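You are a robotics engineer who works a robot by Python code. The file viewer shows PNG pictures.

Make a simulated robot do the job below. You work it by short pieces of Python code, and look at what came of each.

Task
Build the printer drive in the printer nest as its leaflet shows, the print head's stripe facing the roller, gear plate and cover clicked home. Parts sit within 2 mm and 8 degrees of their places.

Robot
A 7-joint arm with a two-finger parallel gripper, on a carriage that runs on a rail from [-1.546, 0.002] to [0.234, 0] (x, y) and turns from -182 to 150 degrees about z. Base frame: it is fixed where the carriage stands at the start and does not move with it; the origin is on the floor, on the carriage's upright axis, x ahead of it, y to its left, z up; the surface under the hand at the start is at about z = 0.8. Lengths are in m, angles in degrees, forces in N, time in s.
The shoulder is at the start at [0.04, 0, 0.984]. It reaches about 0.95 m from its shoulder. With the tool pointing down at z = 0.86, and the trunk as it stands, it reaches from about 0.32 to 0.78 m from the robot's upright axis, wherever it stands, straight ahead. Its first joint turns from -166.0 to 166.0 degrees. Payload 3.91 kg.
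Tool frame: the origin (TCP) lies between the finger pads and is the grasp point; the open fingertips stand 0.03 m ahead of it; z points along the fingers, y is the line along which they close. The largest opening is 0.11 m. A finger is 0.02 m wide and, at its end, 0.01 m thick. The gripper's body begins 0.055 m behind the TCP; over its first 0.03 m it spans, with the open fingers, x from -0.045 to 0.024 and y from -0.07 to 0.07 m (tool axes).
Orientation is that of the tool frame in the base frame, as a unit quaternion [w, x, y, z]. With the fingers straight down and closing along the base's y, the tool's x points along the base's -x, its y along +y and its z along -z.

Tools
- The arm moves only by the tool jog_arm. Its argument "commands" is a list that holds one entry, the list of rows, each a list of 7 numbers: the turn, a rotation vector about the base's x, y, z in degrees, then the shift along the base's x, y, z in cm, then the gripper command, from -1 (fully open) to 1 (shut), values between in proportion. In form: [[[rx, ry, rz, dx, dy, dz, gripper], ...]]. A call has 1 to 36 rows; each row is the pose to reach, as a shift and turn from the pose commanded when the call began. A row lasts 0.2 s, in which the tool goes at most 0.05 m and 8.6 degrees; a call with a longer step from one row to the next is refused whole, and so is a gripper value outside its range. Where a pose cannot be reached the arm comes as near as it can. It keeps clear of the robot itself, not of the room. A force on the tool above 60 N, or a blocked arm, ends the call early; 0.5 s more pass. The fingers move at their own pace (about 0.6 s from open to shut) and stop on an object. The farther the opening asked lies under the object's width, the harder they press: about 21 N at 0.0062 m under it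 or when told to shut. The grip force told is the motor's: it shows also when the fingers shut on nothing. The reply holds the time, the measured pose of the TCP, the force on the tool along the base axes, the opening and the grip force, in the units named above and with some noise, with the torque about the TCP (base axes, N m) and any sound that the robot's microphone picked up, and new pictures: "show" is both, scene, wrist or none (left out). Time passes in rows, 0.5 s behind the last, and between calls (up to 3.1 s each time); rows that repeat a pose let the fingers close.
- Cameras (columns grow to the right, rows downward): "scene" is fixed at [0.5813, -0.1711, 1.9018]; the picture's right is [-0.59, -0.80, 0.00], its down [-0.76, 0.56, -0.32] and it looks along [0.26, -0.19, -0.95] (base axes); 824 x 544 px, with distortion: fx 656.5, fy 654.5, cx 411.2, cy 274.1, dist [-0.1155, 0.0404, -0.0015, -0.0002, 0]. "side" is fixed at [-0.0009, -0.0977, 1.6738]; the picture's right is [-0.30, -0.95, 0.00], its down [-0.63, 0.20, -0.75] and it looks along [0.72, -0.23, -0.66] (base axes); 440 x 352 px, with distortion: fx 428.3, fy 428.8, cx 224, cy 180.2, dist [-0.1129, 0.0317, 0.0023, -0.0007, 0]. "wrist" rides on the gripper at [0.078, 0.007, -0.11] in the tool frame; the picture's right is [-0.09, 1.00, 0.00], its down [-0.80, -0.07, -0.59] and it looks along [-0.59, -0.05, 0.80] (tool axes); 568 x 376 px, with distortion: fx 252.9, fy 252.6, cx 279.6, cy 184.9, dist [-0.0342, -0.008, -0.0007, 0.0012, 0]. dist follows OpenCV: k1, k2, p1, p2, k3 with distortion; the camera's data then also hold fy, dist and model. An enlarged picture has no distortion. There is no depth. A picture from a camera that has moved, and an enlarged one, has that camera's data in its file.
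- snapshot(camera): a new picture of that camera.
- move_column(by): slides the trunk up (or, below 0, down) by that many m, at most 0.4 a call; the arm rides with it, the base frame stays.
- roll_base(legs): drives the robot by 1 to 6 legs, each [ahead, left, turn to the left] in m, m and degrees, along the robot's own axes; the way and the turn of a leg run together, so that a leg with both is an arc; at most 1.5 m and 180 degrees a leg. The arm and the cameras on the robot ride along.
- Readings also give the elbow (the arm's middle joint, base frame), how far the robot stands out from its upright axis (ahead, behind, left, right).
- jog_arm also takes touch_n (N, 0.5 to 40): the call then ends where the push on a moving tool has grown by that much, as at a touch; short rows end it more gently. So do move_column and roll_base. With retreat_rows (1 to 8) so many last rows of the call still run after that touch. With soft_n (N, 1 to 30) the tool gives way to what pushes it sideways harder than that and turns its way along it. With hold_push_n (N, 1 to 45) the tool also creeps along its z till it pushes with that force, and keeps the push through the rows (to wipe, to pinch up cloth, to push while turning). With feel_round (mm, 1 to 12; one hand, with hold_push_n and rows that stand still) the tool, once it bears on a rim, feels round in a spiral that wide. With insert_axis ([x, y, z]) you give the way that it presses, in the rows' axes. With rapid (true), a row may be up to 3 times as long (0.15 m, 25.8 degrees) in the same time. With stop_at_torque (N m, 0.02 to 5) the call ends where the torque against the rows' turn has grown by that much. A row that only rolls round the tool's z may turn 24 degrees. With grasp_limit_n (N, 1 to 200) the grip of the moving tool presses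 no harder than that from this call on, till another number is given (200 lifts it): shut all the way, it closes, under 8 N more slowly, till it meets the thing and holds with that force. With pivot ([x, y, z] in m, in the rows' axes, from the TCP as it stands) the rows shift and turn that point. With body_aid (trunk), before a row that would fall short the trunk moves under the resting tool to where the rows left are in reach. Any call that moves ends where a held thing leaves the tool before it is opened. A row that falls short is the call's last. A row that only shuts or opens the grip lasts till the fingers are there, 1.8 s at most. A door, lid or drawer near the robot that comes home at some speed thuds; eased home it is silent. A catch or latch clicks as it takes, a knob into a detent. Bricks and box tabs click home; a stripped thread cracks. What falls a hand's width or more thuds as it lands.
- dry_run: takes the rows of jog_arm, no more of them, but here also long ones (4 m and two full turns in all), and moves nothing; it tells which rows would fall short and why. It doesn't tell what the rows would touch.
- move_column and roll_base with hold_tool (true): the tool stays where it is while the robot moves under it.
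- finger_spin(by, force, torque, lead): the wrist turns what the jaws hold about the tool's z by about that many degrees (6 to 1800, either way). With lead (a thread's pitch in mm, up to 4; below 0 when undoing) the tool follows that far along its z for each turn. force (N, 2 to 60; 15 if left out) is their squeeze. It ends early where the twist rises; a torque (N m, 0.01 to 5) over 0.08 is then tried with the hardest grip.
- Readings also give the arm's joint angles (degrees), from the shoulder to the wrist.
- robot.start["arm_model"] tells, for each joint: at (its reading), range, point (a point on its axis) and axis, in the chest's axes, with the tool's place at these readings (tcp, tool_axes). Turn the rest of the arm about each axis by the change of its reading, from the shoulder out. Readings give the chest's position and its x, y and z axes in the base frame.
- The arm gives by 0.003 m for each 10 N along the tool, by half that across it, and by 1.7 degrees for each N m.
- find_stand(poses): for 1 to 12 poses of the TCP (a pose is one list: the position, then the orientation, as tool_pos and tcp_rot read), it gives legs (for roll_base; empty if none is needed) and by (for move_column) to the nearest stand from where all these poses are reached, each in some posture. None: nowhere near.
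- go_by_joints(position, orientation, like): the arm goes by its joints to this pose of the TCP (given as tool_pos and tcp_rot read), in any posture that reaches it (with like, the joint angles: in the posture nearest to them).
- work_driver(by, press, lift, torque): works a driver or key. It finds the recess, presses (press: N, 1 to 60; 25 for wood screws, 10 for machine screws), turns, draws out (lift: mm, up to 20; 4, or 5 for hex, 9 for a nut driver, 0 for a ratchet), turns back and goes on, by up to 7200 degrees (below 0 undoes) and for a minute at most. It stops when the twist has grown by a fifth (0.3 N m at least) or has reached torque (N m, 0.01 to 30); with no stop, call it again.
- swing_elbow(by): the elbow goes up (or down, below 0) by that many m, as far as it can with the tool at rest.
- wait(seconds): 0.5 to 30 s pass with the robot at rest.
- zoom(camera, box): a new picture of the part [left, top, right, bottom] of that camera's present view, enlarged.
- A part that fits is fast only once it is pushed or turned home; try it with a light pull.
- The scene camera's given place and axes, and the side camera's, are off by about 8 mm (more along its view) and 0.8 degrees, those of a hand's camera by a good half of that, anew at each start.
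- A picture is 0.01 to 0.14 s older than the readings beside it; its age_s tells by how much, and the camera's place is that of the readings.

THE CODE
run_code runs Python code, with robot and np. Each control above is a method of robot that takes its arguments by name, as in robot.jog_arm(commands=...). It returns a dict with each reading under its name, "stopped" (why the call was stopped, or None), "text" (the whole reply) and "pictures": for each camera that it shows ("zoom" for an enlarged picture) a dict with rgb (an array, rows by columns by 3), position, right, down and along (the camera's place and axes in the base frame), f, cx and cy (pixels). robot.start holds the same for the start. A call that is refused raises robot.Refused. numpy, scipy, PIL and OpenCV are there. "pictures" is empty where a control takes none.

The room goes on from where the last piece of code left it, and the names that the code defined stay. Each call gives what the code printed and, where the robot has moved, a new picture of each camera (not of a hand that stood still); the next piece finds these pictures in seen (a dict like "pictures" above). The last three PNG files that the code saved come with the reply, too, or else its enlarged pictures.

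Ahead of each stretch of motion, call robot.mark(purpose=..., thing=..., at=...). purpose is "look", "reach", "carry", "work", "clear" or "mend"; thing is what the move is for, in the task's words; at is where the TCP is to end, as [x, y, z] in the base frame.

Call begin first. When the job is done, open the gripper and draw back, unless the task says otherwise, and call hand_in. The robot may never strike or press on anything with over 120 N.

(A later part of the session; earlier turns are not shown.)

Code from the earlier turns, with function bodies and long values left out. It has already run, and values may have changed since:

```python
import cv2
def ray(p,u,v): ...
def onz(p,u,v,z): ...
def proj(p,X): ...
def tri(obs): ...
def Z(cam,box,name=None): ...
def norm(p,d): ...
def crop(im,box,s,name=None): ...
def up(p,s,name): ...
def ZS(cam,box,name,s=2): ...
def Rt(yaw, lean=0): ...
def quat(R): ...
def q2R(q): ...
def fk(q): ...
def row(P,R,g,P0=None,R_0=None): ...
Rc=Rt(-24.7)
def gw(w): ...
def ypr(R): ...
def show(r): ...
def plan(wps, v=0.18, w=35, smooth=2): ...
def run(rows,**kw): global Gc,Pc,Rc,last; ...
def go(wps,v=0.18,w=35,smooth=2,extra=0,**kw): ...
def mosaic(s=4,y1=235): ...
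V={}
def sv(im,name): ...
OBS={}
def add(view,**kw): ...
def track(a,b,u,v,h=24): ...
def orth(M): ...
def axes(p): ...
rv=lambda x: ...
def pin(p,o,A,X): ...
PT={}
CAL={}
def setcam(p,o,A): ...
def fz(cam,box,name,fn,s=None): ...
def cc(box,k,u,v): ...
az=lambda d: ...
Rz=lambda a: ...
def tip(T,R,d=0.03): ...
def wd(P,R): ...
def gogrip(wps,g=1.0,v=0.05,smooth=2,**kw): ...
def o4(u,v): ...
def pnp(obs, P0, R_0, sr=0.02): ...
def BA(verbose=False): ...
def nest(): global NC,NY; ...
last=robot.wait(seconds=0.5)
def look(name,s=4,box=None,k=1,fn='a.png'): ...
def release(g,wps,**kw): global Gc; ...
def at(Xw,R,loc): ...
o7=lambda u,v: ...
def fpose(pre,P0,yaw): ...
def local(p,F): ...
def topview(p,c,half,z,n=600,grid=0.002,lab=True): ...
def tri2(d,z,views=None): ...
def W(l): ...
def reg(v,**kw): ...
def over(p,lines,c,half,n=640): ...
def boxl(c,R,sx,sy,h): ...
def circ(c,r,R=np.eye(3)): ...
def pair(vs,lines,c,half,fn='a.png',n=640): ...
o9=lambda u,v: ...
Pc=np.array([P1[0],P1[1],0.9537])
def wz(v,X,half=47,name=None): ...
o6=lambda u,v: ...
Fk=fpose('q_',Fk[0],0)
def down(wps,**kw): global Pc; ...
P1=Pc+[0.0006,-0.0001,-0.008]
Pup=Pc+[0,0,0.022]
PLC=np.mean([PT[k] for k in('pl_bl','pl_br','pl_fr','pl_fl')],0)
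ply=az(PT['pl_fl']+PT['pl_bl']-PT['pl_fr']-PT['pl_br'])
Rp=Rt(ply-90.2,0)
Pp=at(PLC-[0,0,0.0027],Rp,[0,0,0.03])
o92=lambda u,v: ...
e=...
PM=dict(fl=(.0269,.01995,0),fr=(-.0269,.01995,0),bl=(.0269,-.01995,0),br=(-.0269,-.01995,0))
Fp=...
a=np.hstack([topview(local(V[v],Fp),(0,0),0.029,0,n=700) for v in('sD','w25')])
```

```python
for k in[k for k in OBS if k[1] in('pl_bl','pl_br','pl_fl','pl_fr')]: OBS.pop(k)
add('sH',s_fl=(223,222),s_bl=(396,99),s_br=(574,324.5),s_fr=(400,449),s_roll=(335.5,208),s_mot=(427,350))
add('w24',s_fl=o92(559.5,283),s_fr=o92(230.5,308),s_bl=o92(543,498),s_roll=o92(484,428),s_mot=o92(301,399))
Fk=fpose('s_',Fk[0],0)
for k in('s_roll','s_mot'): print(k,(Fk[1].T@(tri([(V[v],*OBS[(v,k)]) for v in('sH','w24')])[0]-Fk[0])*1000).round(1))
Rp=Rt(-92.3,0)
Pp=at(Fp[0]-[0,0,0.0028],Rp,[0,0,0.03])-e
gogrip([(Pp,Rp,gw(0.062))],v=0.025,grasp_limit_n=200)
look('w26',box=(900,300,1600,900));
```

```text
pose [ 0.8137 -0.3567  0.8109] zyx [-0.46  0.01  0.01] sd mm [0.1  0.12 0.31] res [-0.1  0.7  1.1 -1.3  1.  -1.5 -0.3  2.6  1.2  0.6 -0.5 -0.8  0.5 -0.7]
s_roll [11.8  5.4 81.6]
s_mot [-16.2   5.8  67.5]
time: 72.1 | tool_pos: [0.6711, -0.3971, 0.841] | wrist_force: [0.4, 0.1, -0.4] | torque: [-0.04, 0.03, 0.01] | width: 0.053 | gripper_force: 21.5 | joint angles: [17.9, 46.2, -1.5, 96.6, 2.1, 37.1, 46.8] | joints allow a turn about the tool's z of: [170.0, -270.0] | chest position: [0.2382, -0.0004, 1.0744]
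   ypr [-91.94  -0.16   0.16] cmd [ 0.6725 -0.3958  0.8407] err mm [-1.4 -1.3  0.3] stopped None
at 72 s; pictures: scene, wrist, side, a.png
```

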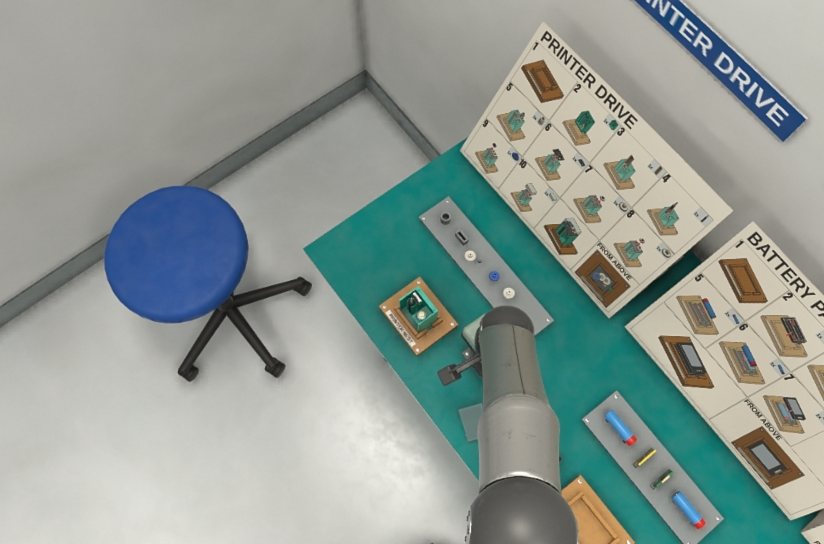

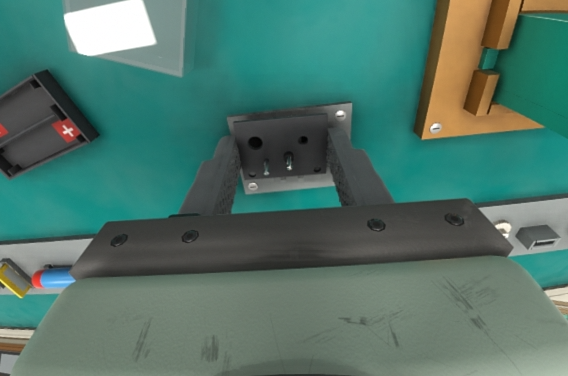

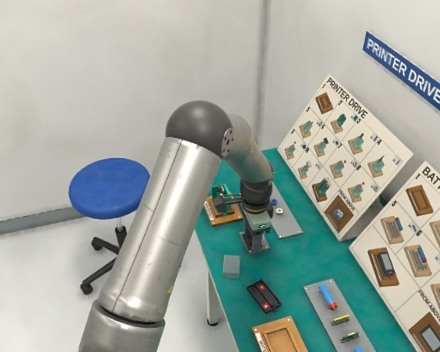

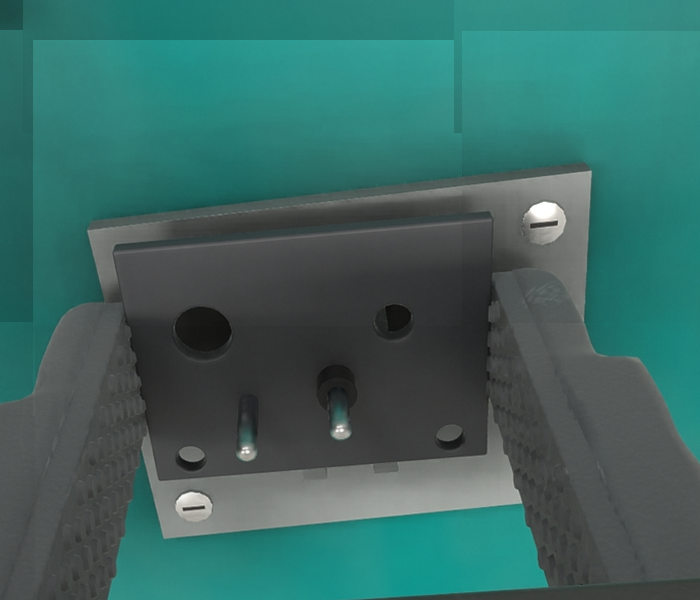

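```python
o93=lambda u,v:(u+900,v+300)
e=reg('w26',p_fl=o93(544,224.5),p_br=o93(193.5,508.5),pl_pin1=o93(246.5,453.5),pl_pin2=o93(341.5,433))
Rp2=Rz(-0.46+2.19)@Rp
Pt=Pc+W([-0.0001,0,0.084+0.003])-Fp[0]+e-[0.0003,-0.0004,0]
robot.mark(purpose='carry',thing='gear plate',at=(Pt-[0,0,0.023]).tolist())
go([(Pc+[0,0,0.015],Rp,1,0.05),(Pc+[0.05,0.014,0.092],Rp2,1),(Pt+[0,0,0.011],Rp2,1),(Pt,Rp2,1,0.012)],v=0.12,smooth=2)
look('w27',box=(700,0,1700,900))
fz('side',[185,165,259,225],'dT','b.png');
```

```text
w26 true-cmd [ 0.53  0.51 -0.2 ] [0.06 0.04 0.14] res {'p_fl': 0.6, 'p_br': 1.5, 'pl_pin1': 0.5, 'pl_pin2': 1.2}
time: 75.6 | tool_pos: [0.8137, -0.3559, 0.9247] | wrist_force: [-0.5, -0.8, 0.1] | torque: [0.02, -0.02, -0.01] | width: 0.053 | gripper_force: 21.6 | joint angles: [6.3, 49.3, -2.0, 73.8, 1.8, 56.7, 57.0] | joints allow a turn about the tool's z of: [140.0, -260.0] | chest position: [0.2382, -0.0004, 1.0744]
   ypr [-9.041e+01  8.000e-02  2.400e-01] cmd [ 0.8132 -0.3559  0.9242] err mm [0.5 0.  0.5] stopped None
at 76 s; pictures: scene, wrist, side, a.png, b.png
```

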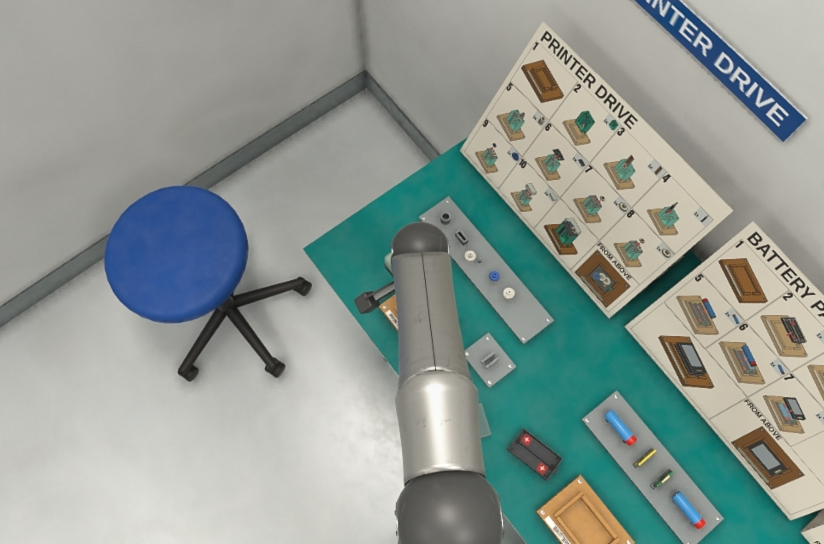

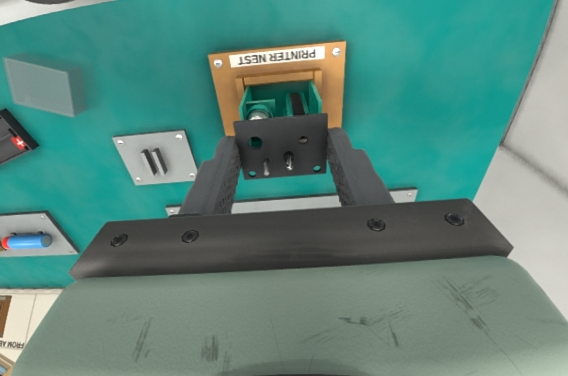

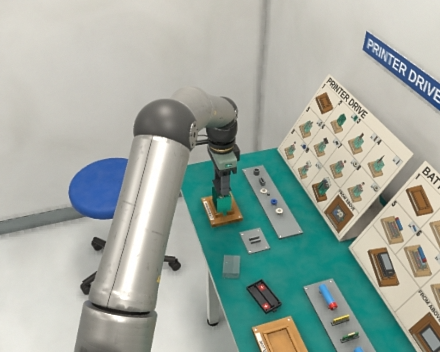

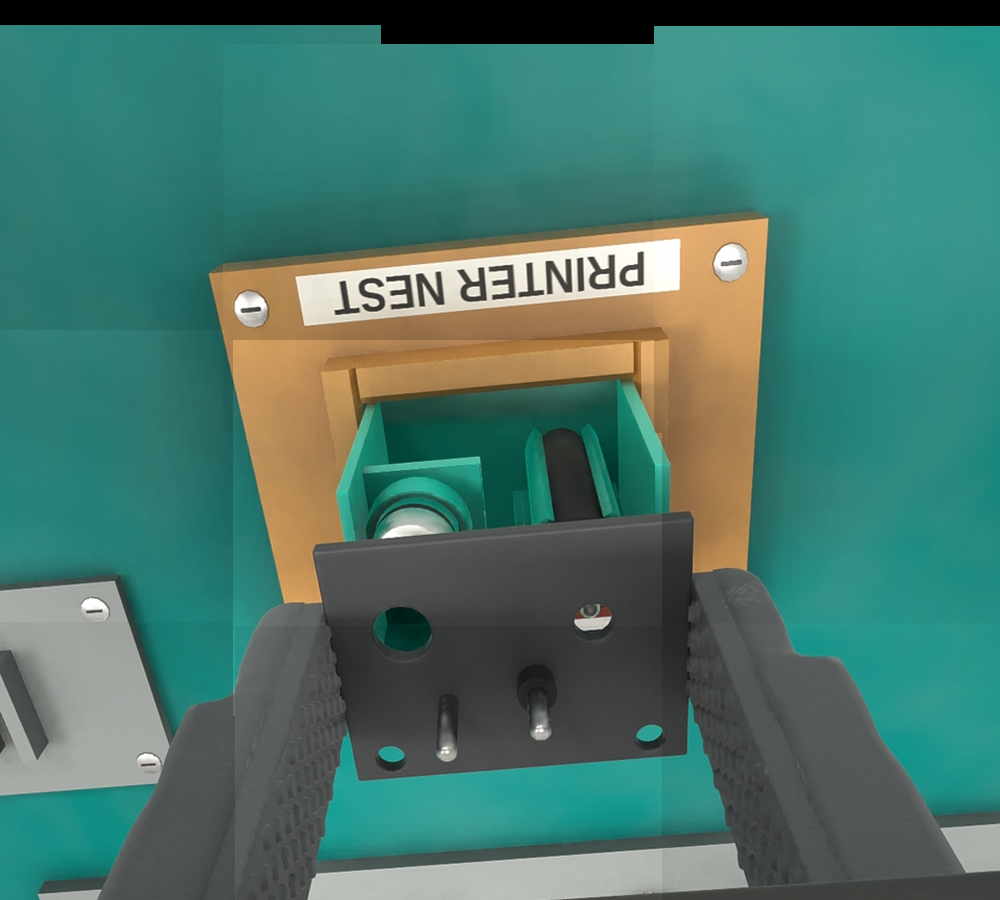

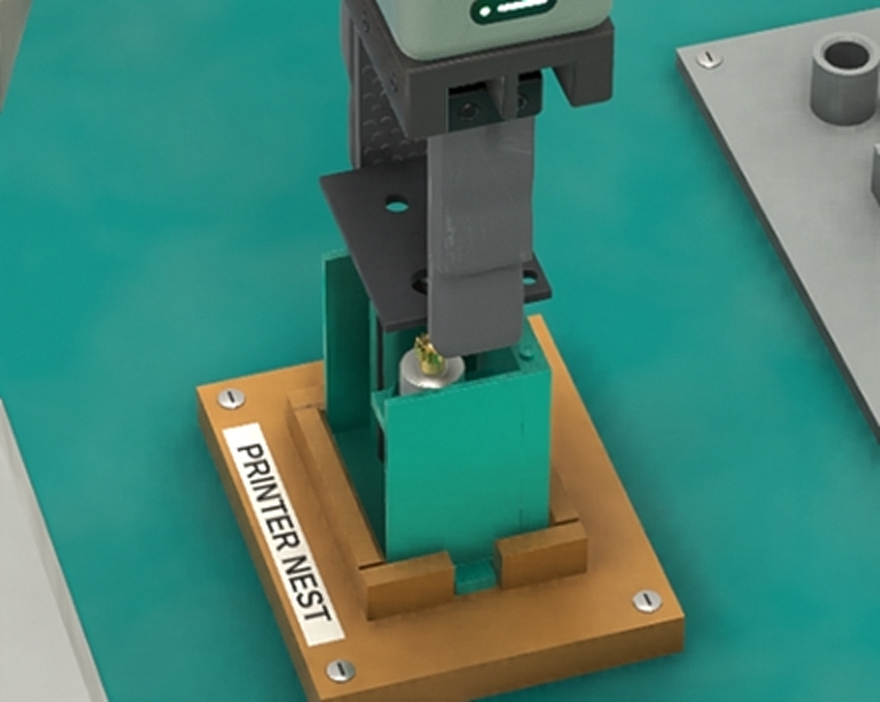

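```python
e=reg('w27',n_fr=o7(250.5,309.5),n_fl=o7(731.5,263),p_fl=o7(94.5,610.5),p_bl=o7(148.5,764))
PM=dict(fl=(.0267,.0197,0),fr=(-.0267,.0197,0),bl=(.0267,-.0197,0),br=(-.0267,-.0197,0))
w=V['w27'];d=V['dT']
pp=pnp([(w,PM['fl'],o7(693,517)),(w,PM['fr'],o7(313,553)),(w,PM['bl'],o7(686.5,754)),(w,PM['br'],o7(358.5,780.5)),(d,PM['fl'],(319,178)),(d,PM['fr'],(387,326)),(d,PM['br'],(552,291))],W([0,0,.087]),Fk[1],sr=np.array([.005,.005,.05]))
print('plate local',(Fk[1].T@(pp[0]-Fk[0])*1000).round(2))
q=pair(['w27','dT'],boxl(W([0,0,.061]),Fk[1],.0538,.0399,0.026),W([0,0,.075]),0.04,n=760)
```

```text
w27 true-cmd [ 0.28  0.   -0.35] [-0.06 -0.1   0.14] res {'n_fr': 0.5, 'n_fl': 0.5, 'p_fl': 0.2, 'p_bl': 0.2}
pose [ 0.8134 -0.3564  0.8974] zyx [-0.06  0.26  0.02] sd mm [0.06 0.1  0.19] res [-1.3  1.  -0.5 -1.1  0.1  0.1  1.6 -0.1  0.3 -0.6 -0.4 -0.2 -0.4 -0.7]
plate local [-0.26  0.3  86.52]
at 76 s; pictures: a.png
```

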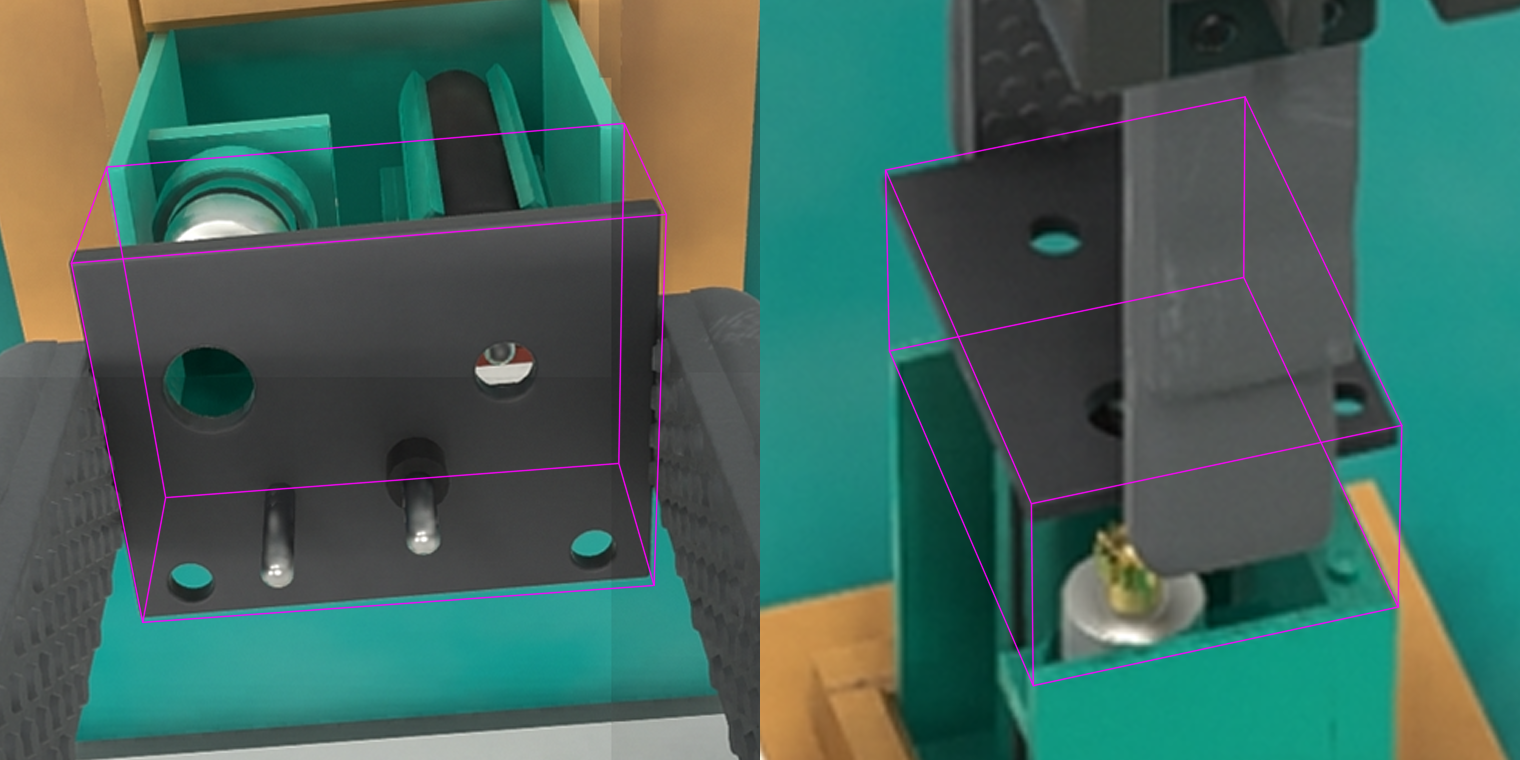

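```python
R1=Rz(-0.3)@Rc
P1=Pc+[0.0,-0.0001,-0.008]
r=down([(P1,R1,1,0.018),(P1+[0,0,-0.0152],R1,1,0.011)],touch_n=6)
look('w28',box=(900,200,1700,900))
fz('side',[185,165,259,225],'dU','b.png');
```

```text
time: 78.7 | tool_pos: [0.8124, -0.3563, 0.9035] | wrist_force: [0.0, 1.0, -0.9] | torque: [-0.05, 0.0, 0.01] | width: 0.053 | gripper_force: 21.1 | joint angles: [6.3, 50.9, -2.2, 74.0, 2.1, 54.8, 57.3] | joints allow a turn about the tool's z of: [140.0, -260.0] | chest position: [0.2382, -0.0004, 1.0744] | stopped in row 12: the force on the tool changed by as much as was asked; the commanded pose now lies on the row's line, as far along as the tool got
   ypr [-90.81  -0.     0.16] cmd [ 0.8132 -0.356   0.901 ] err mm [-0.8 -0.3  2.5] stopped stopped in row 12: the force on the tool changed by as much as was asked; the commanded pose now lies on the row's line, as far along as the tool got
Pc now [ 0.8132 -0.356   0.903 ]
at 79 s; pictures: scene, wrist, side, a.png, b.png
```

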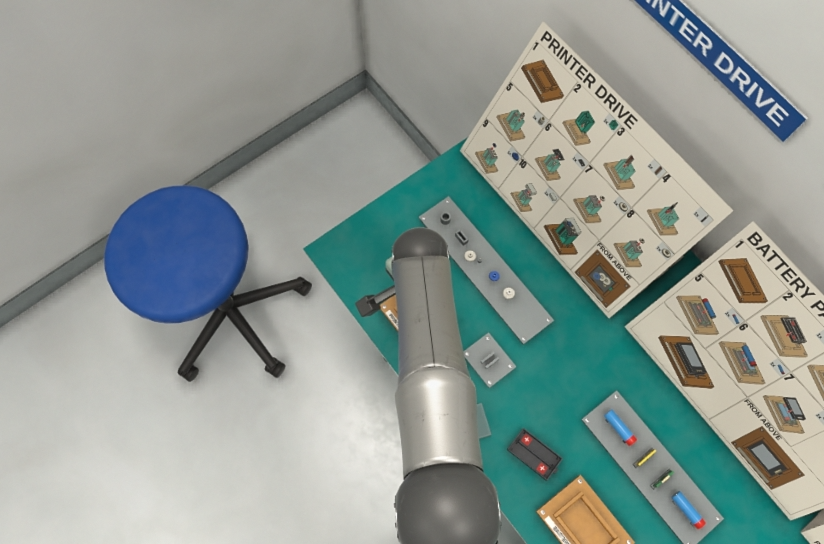

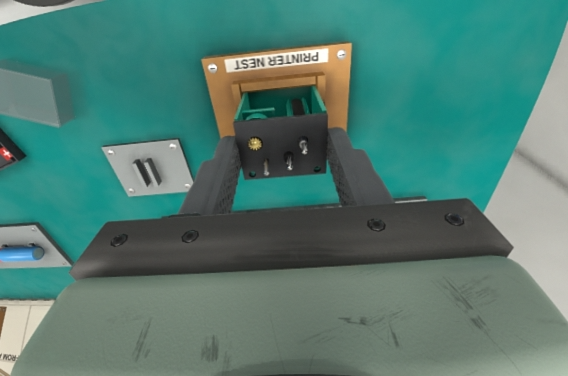

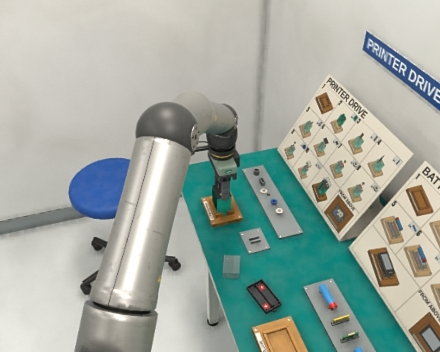

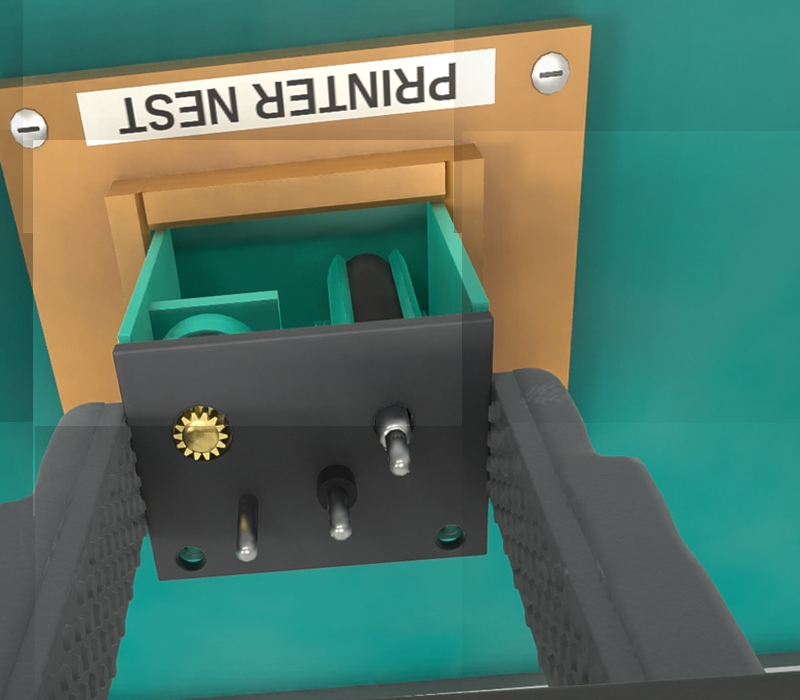

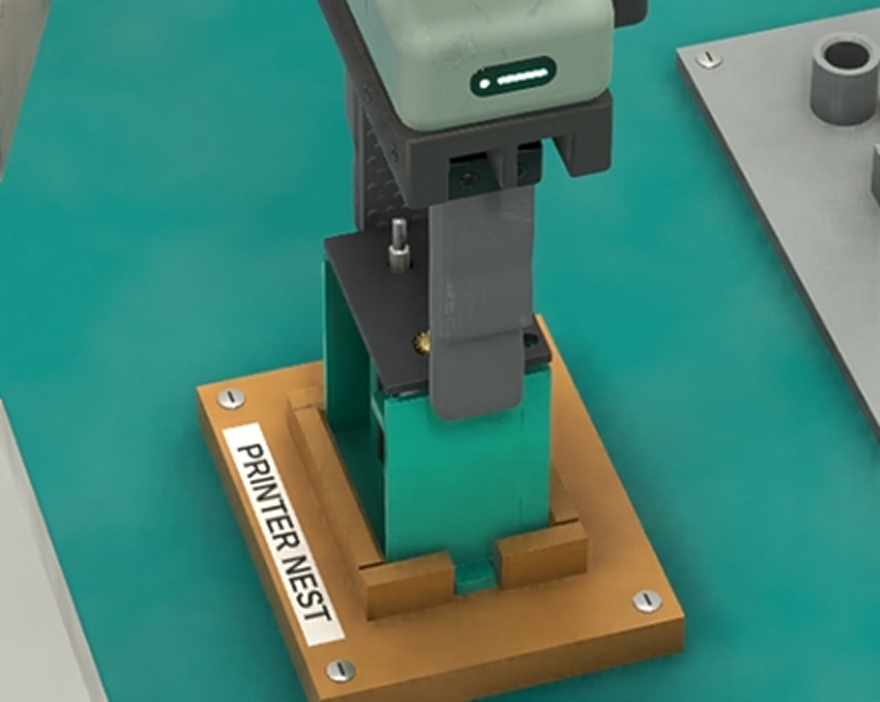

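```python
e=reg('w28',n_fr=o92(28.5,129),n_fl=o92(551,74),p_fl=tuple(proj(V['w28'],PT['p_fl'])[0]))
OBS.pop(('w28','p_fl'))
def auto(v,ref,keys,h=14):
    # carry picks from view ref to view v by matching top-view patches
    out={}
    for k in keys:
        X=PT[k];u,w=proj(V[v],X)[0]
        if not(40<u<2400 and 60<w<900): continue
        A=cv2.cvtColor(topview(V[ref],X,0.0045,X[2],91,0),cv2.COLOR_RGB2GRAY);B=cv2.cvtColor(topview(V[v],X,0.0085,X[2],171,0),cv2.COLOR_RGB2GRAY)
        m=cv2.matchTemplate(B,A,cv2.TM_CCOEFF_NORMED);_,s,_,(i,j)=cv2.minMaxLoc(m)
        if s>0.85: out[k]=tuple(proj(V[v],X+[(i-40)*1e-4,-(j-40)*1e-4,0])[0])
    return out
SC=['n_fr','n_fl','n_bl','n_br','p_fl','p_bl','p_br','r_fr','r_br','r_fl','r_bl']
e=reg('w28',**auto('w28','w27',['n_fr','n_fl','p_fl','p_bl','p_br']))
w=V['w28'];d=V['dU']
pp=pnp([(w,PM['fl'],o7(693,517)),(w,PM['fr'],o7(313,553)),(w,PM['bl'],o7(686.5,754)),(w,PM['br'],o7(358.5,780.5)),(d,PM['fl'],(323,239)),(d,PM['br'],(553,355))],W([0,0,.066]),Fk[1],sr=np.array([.005,.005,.05]))
print('plate local',(Fk[1].T@(pp[0]-Fk[0])*1000).round(2))
wz('w28',W([0,0,.064]),55)
q=pair(['w28z','dU'],boxl(W([0,0,.061]),Fk[1],.0538,.0399,0.003)[:2],W([0,0,.064]),0.034,n=760)
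```

```text
w28 true-cmd [ 0.15 -0.55  0.75] [ 0.04 -0.11 -0.12] res {'n_fr': 1.5, 'n_fl': 0.6, 'p_fl': 1.7}
w28 true-cmd [ 0.27 -0.49  1.17] [-0.01 -0.08 -0.02] res {'n_fr': 0.1, 'n_fl': 0.2, 'p_fl': 0.2, 'p_bl': 0.0, 'p_br': 0.2}
pose [ 0.8134 -0.357   0.8777] zyx [-0.51  0.24  0.07] sd mm [0.06 0.11 0.21] res [-1.4  1.1 -0.5 -1.2  0.   0.1  1.6 -0.3  0.6 -0.5 -0.7 -1.5]
plate local [-0.28 -0.29 66.78]
at 79 s; pictures: a.png
```

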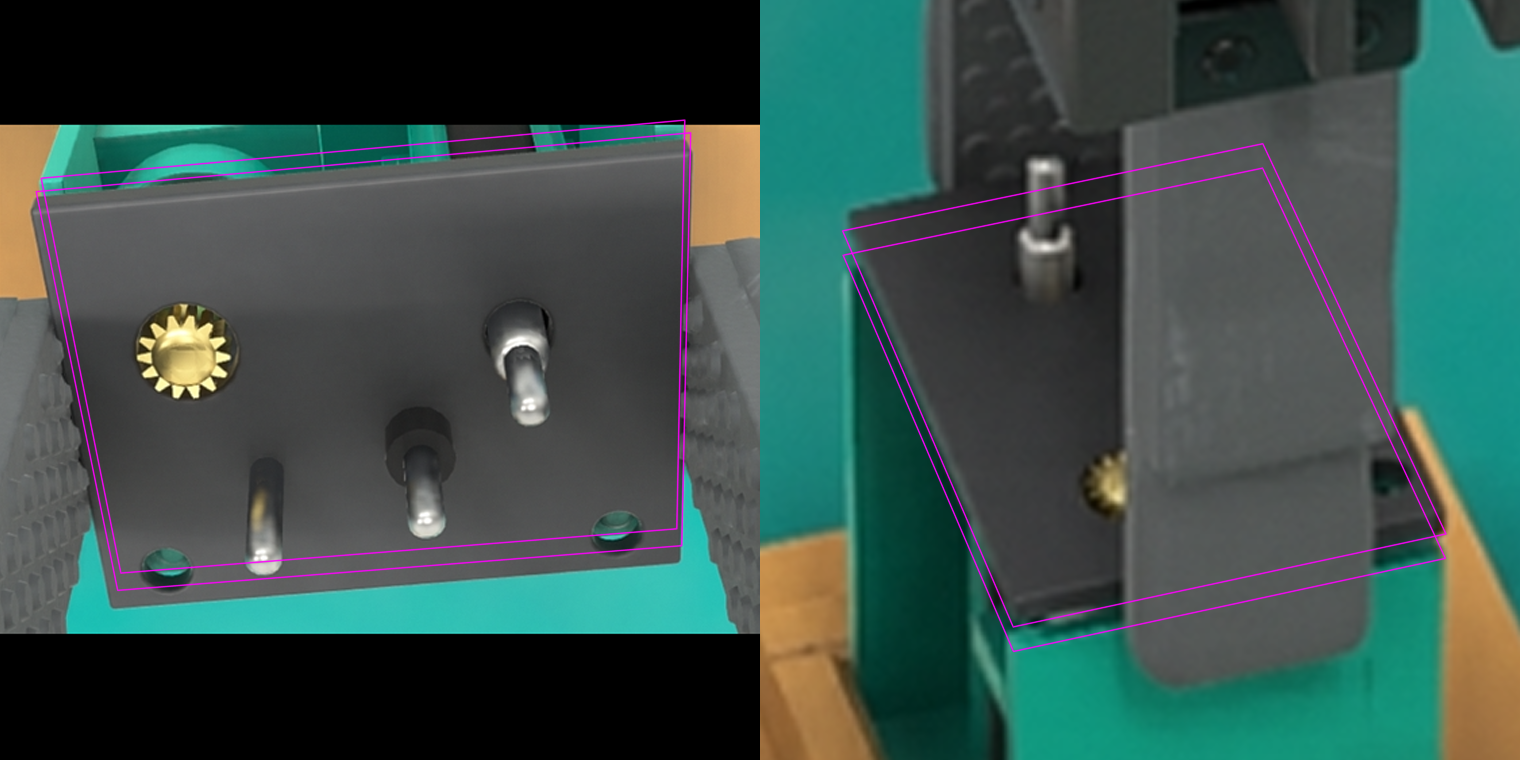

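```python
P1=Pc+[0.00025,0.0003,-0.0005]
robot.mark(purpose='work',thing='gear plate',at=(P1+[0,0,-0.0025]).tolist())
r=down([(P1,Rc,1,0.004),(P1+[0,0,-0.008],Rc,1,0.006)],touch_n=22)
look('w29',box=(900,200,1700,900))
fz('side',[185,165,259,225],'dV','b.png');
```

```text
time: 80.8 | tool_pos: [0.8126, -0.3561, 0.9031] | wrist_force: [-1.6, 0.8, 16.4] | torque: [0.02, 0.21, 0.02] | width: 0.053 | gripper_force: 21.1 | joint angles: [6.2, 51.2, -2.3, 73.7, 2.0, 55.0, 57.4] | joints allow a turn about the tool's z of: [140.0, -260.0] | chest position: [0.2384, -0.0006, 1.0738]
   ypr [-9.081e+01  8.000e-02  8.000e-02] cmd [ 0.8135 -0.3557  0.8945] err mm [-0.9 -0.4  8.6] stopped None
at 81 s; pictures: scene, wrist, side, a.png, b.png
```

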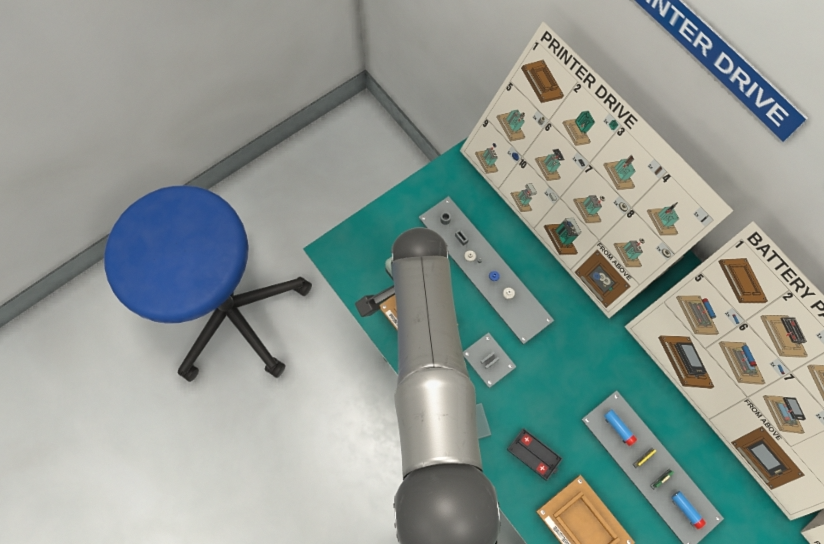

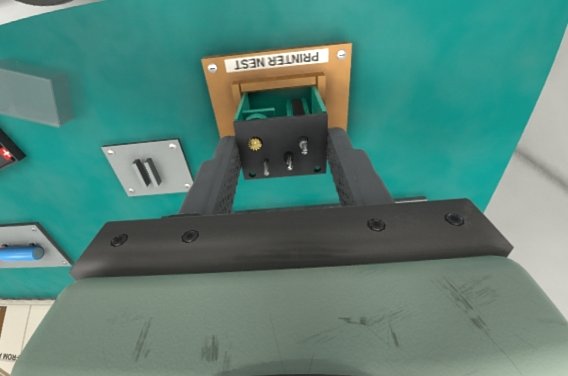

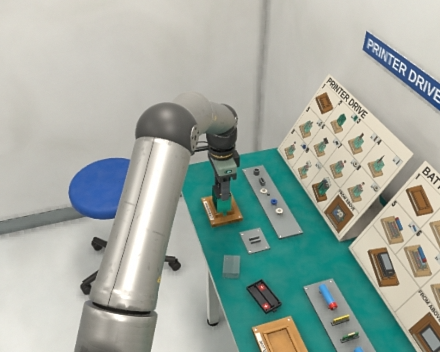

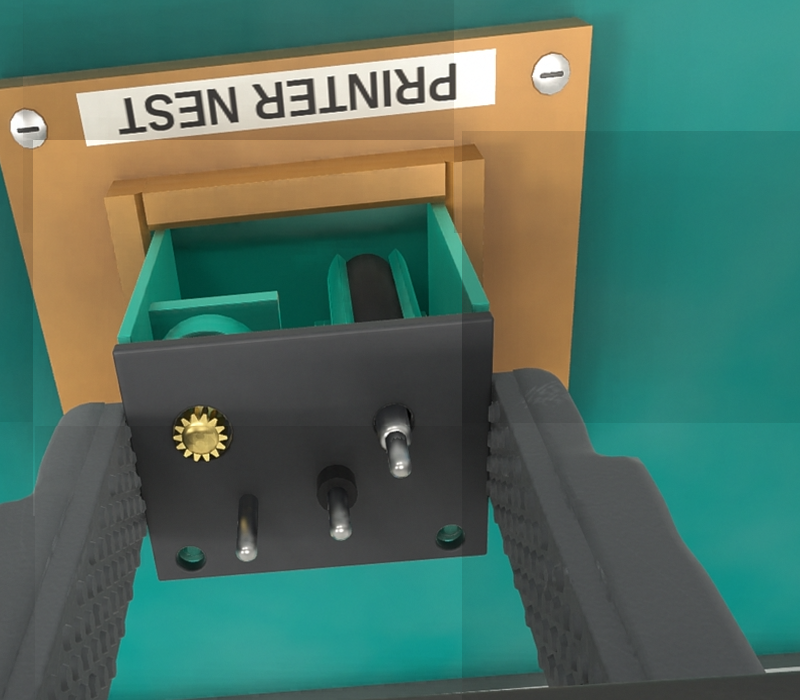

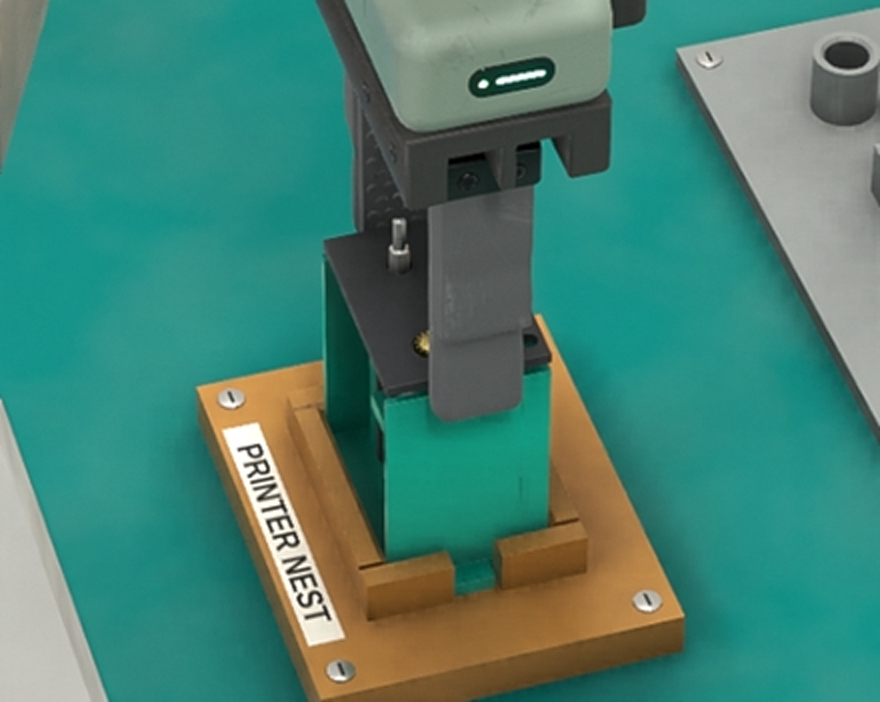

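```python
P,R=CAL['Tw25'];wd_=V['w25']['width']/2
L=[[P+R@[.01,wd_,z],P+R@[-.01,wd_,z]] for z in(0.03,0.033)]+[[P+R@[.01,wd_,0.0],P+R@[.01,wd_,0.033]]]
a=over(V['dS'],L,P+R@[0,wd_,.028],0.02,500)['rgb']
fz('side',[205,183,245,207],'dVz',None)
b=over(V['dVz'],[],W([-.027,0,.062]),0.028,500)['rgb']
sv(np.hstack([a,b]),'a.png')
```

```text
at 81 s; pictures: a.png
```

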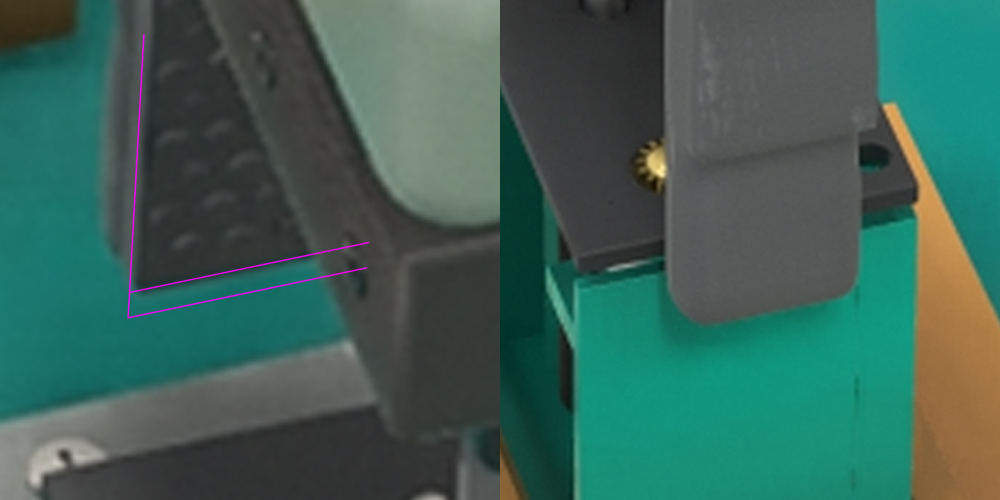

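```python
Pu=np.array([Pc[0],Pc[1],0.9035])
rows=[row(Pu-[0,0,0.004],Rc,1),row(Pu,Rc,1),row(Pu,Rc,gw(0.060)),row(Pu+[0,0,0.003],Rc,gw(0.060)),row(Pu+[0,0,0.007],Rc,gw(0.060)),row(Pu+[0,0,0.008],Rc,gw(0.060))]
r=run(rows)
look('w30',box=(900,200,1700,900))
fz('side',[185,165,259,225],'dW','b.png');
```

```text
time: 82.9 | tool_pos: [0.8128, -0.357, 0.9121] | wrist_force: [-0.1, 0.5, 0.7] | torque: [-0.02, 0.01, -0.01] | width: 0.0602 | gripper_force: 0.0 | joint angles: [6.1, 50.3, -2.3, 73.8, 2.1, 55.8, 57.4] | joints allow a turn about the tool's z of: [140.0, -260.0] | chest position: [0.2396, 0.0001, 1.0737]
   ypr [-9.081e+01  8.000e-02  8.000e-02] cmd [ 0.8135 -0.3557  0.9115] err mm [-0.7 -1.3  0.6] stopped None
at 83 s; pictures: scene, wrist, side, a.png, b.png
```

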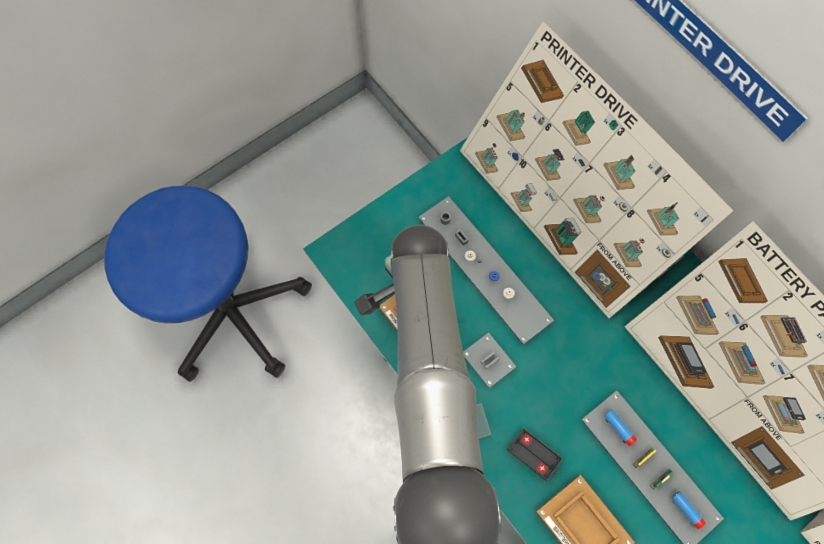

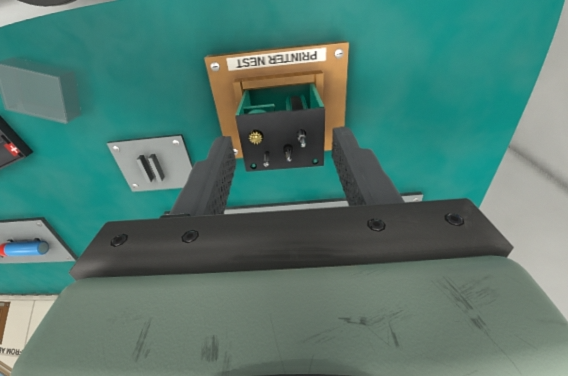

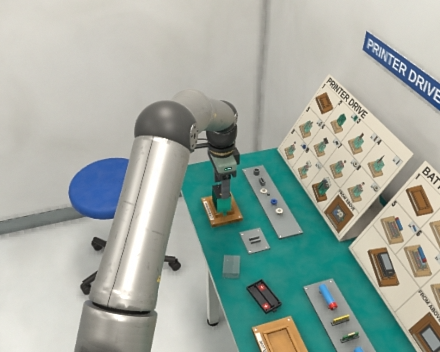

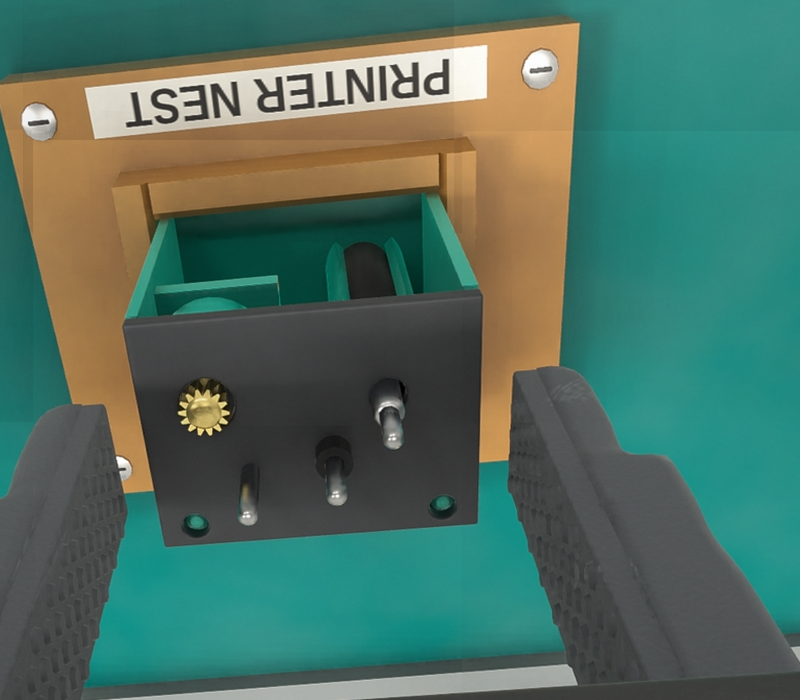

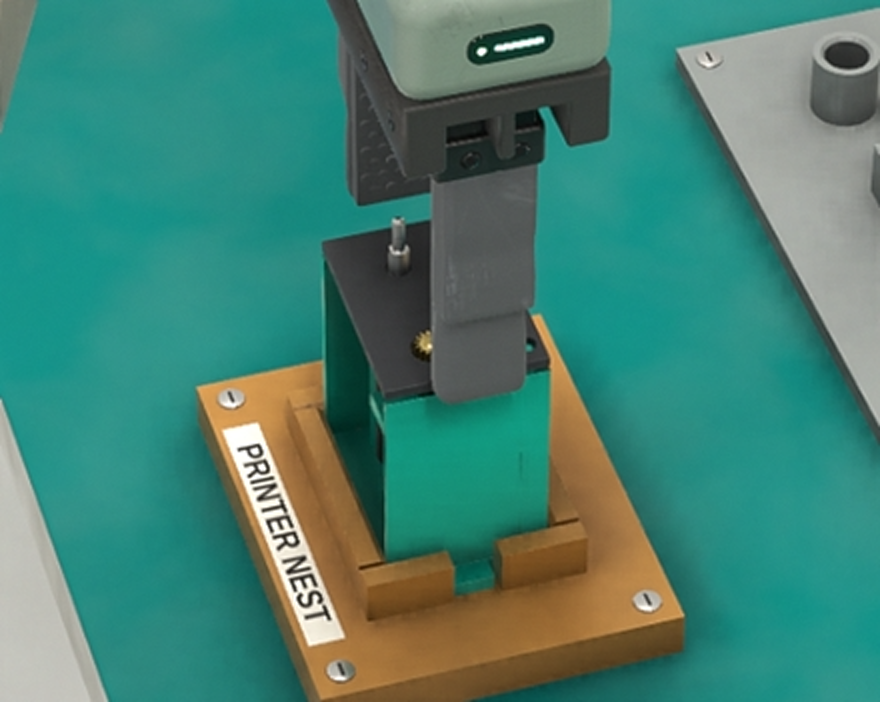

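```python
e=reg('w30',**auto('w30','w27',['n_fr','n_fl','p_fl','p_bl','p_br']))
w=V['w30'];d=V['dW']
pp=pnp([(w,PM['fl'],o92(483,293)),(w,PM['fr'],o92(123,324)),(w,PM['bl'],o92(477.5,524)),(w,PM['br'],o92(165,547)),(d,PM['fl'],(322,242)),(d,PM['br'],(552,360))],W([0,0,.065]),Fk[1],sr=np.array([.02,.02,.05]))
print('plate local',(Fk[1].T@(pp[0]-Fk[0])*1000).round(2))
g=gw(0.0445)
r=down([(Pc+[0,0,-0.001],Rc,g,0.002),(Pc+[0,0,-0.017],Rc,g,0.009)],touch_n=26)
look('w31',box=(900,200,1700,900))
fz('side',[185,165,259,225],'dX','b.png');
```

```text
w30 true-cmd [ 0.26 -0.19  1.43] [-0.07  0.01  0.01] res {'n_fr': 0.3, 'n_fl': 0.2, 'p_fl': 0.4, 'p_br': 0.3}
pose [ 0.8136 -0.3564  0.8763] zyx [-0.73 -0.21 -0.7 ] sd mm [0.07 0.12 0.23] res [-1.6  1.3  0.5 -0.  -0.1 -0.4  0.7 -0.7 -0.2  0.1 -2.1 -2. ]
plate local [-5.000e-02  3.000e-01  6.545e+01]
time: 86.0 | tool_pos: [0.8128, -0.3564, 0.9068] | wrist_force: [-0.9, 3.3, 21.6] | torque: [0.15, 0.21, -0.02] | width: 0.0451 | gripper_force: 0.3 | joint angles: [6.1, 51.1, -2.4, 73.5, 2.2, 55.4, 57.3] | joints allow a turn about the tool's z of: [140.0, -260.0] | chest position: [0.2375, -0.0002, 1.0729] | heard: snap
   ypr [-9.065e+01  8.000e-02  8.000e-02] cmd [ 0.8135 -0.3557  0.8945] err mm [-0.7 -0.7 12.3] stopped None
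at 86 s; pictures: scene, wrist, side, a.png, b.png
```

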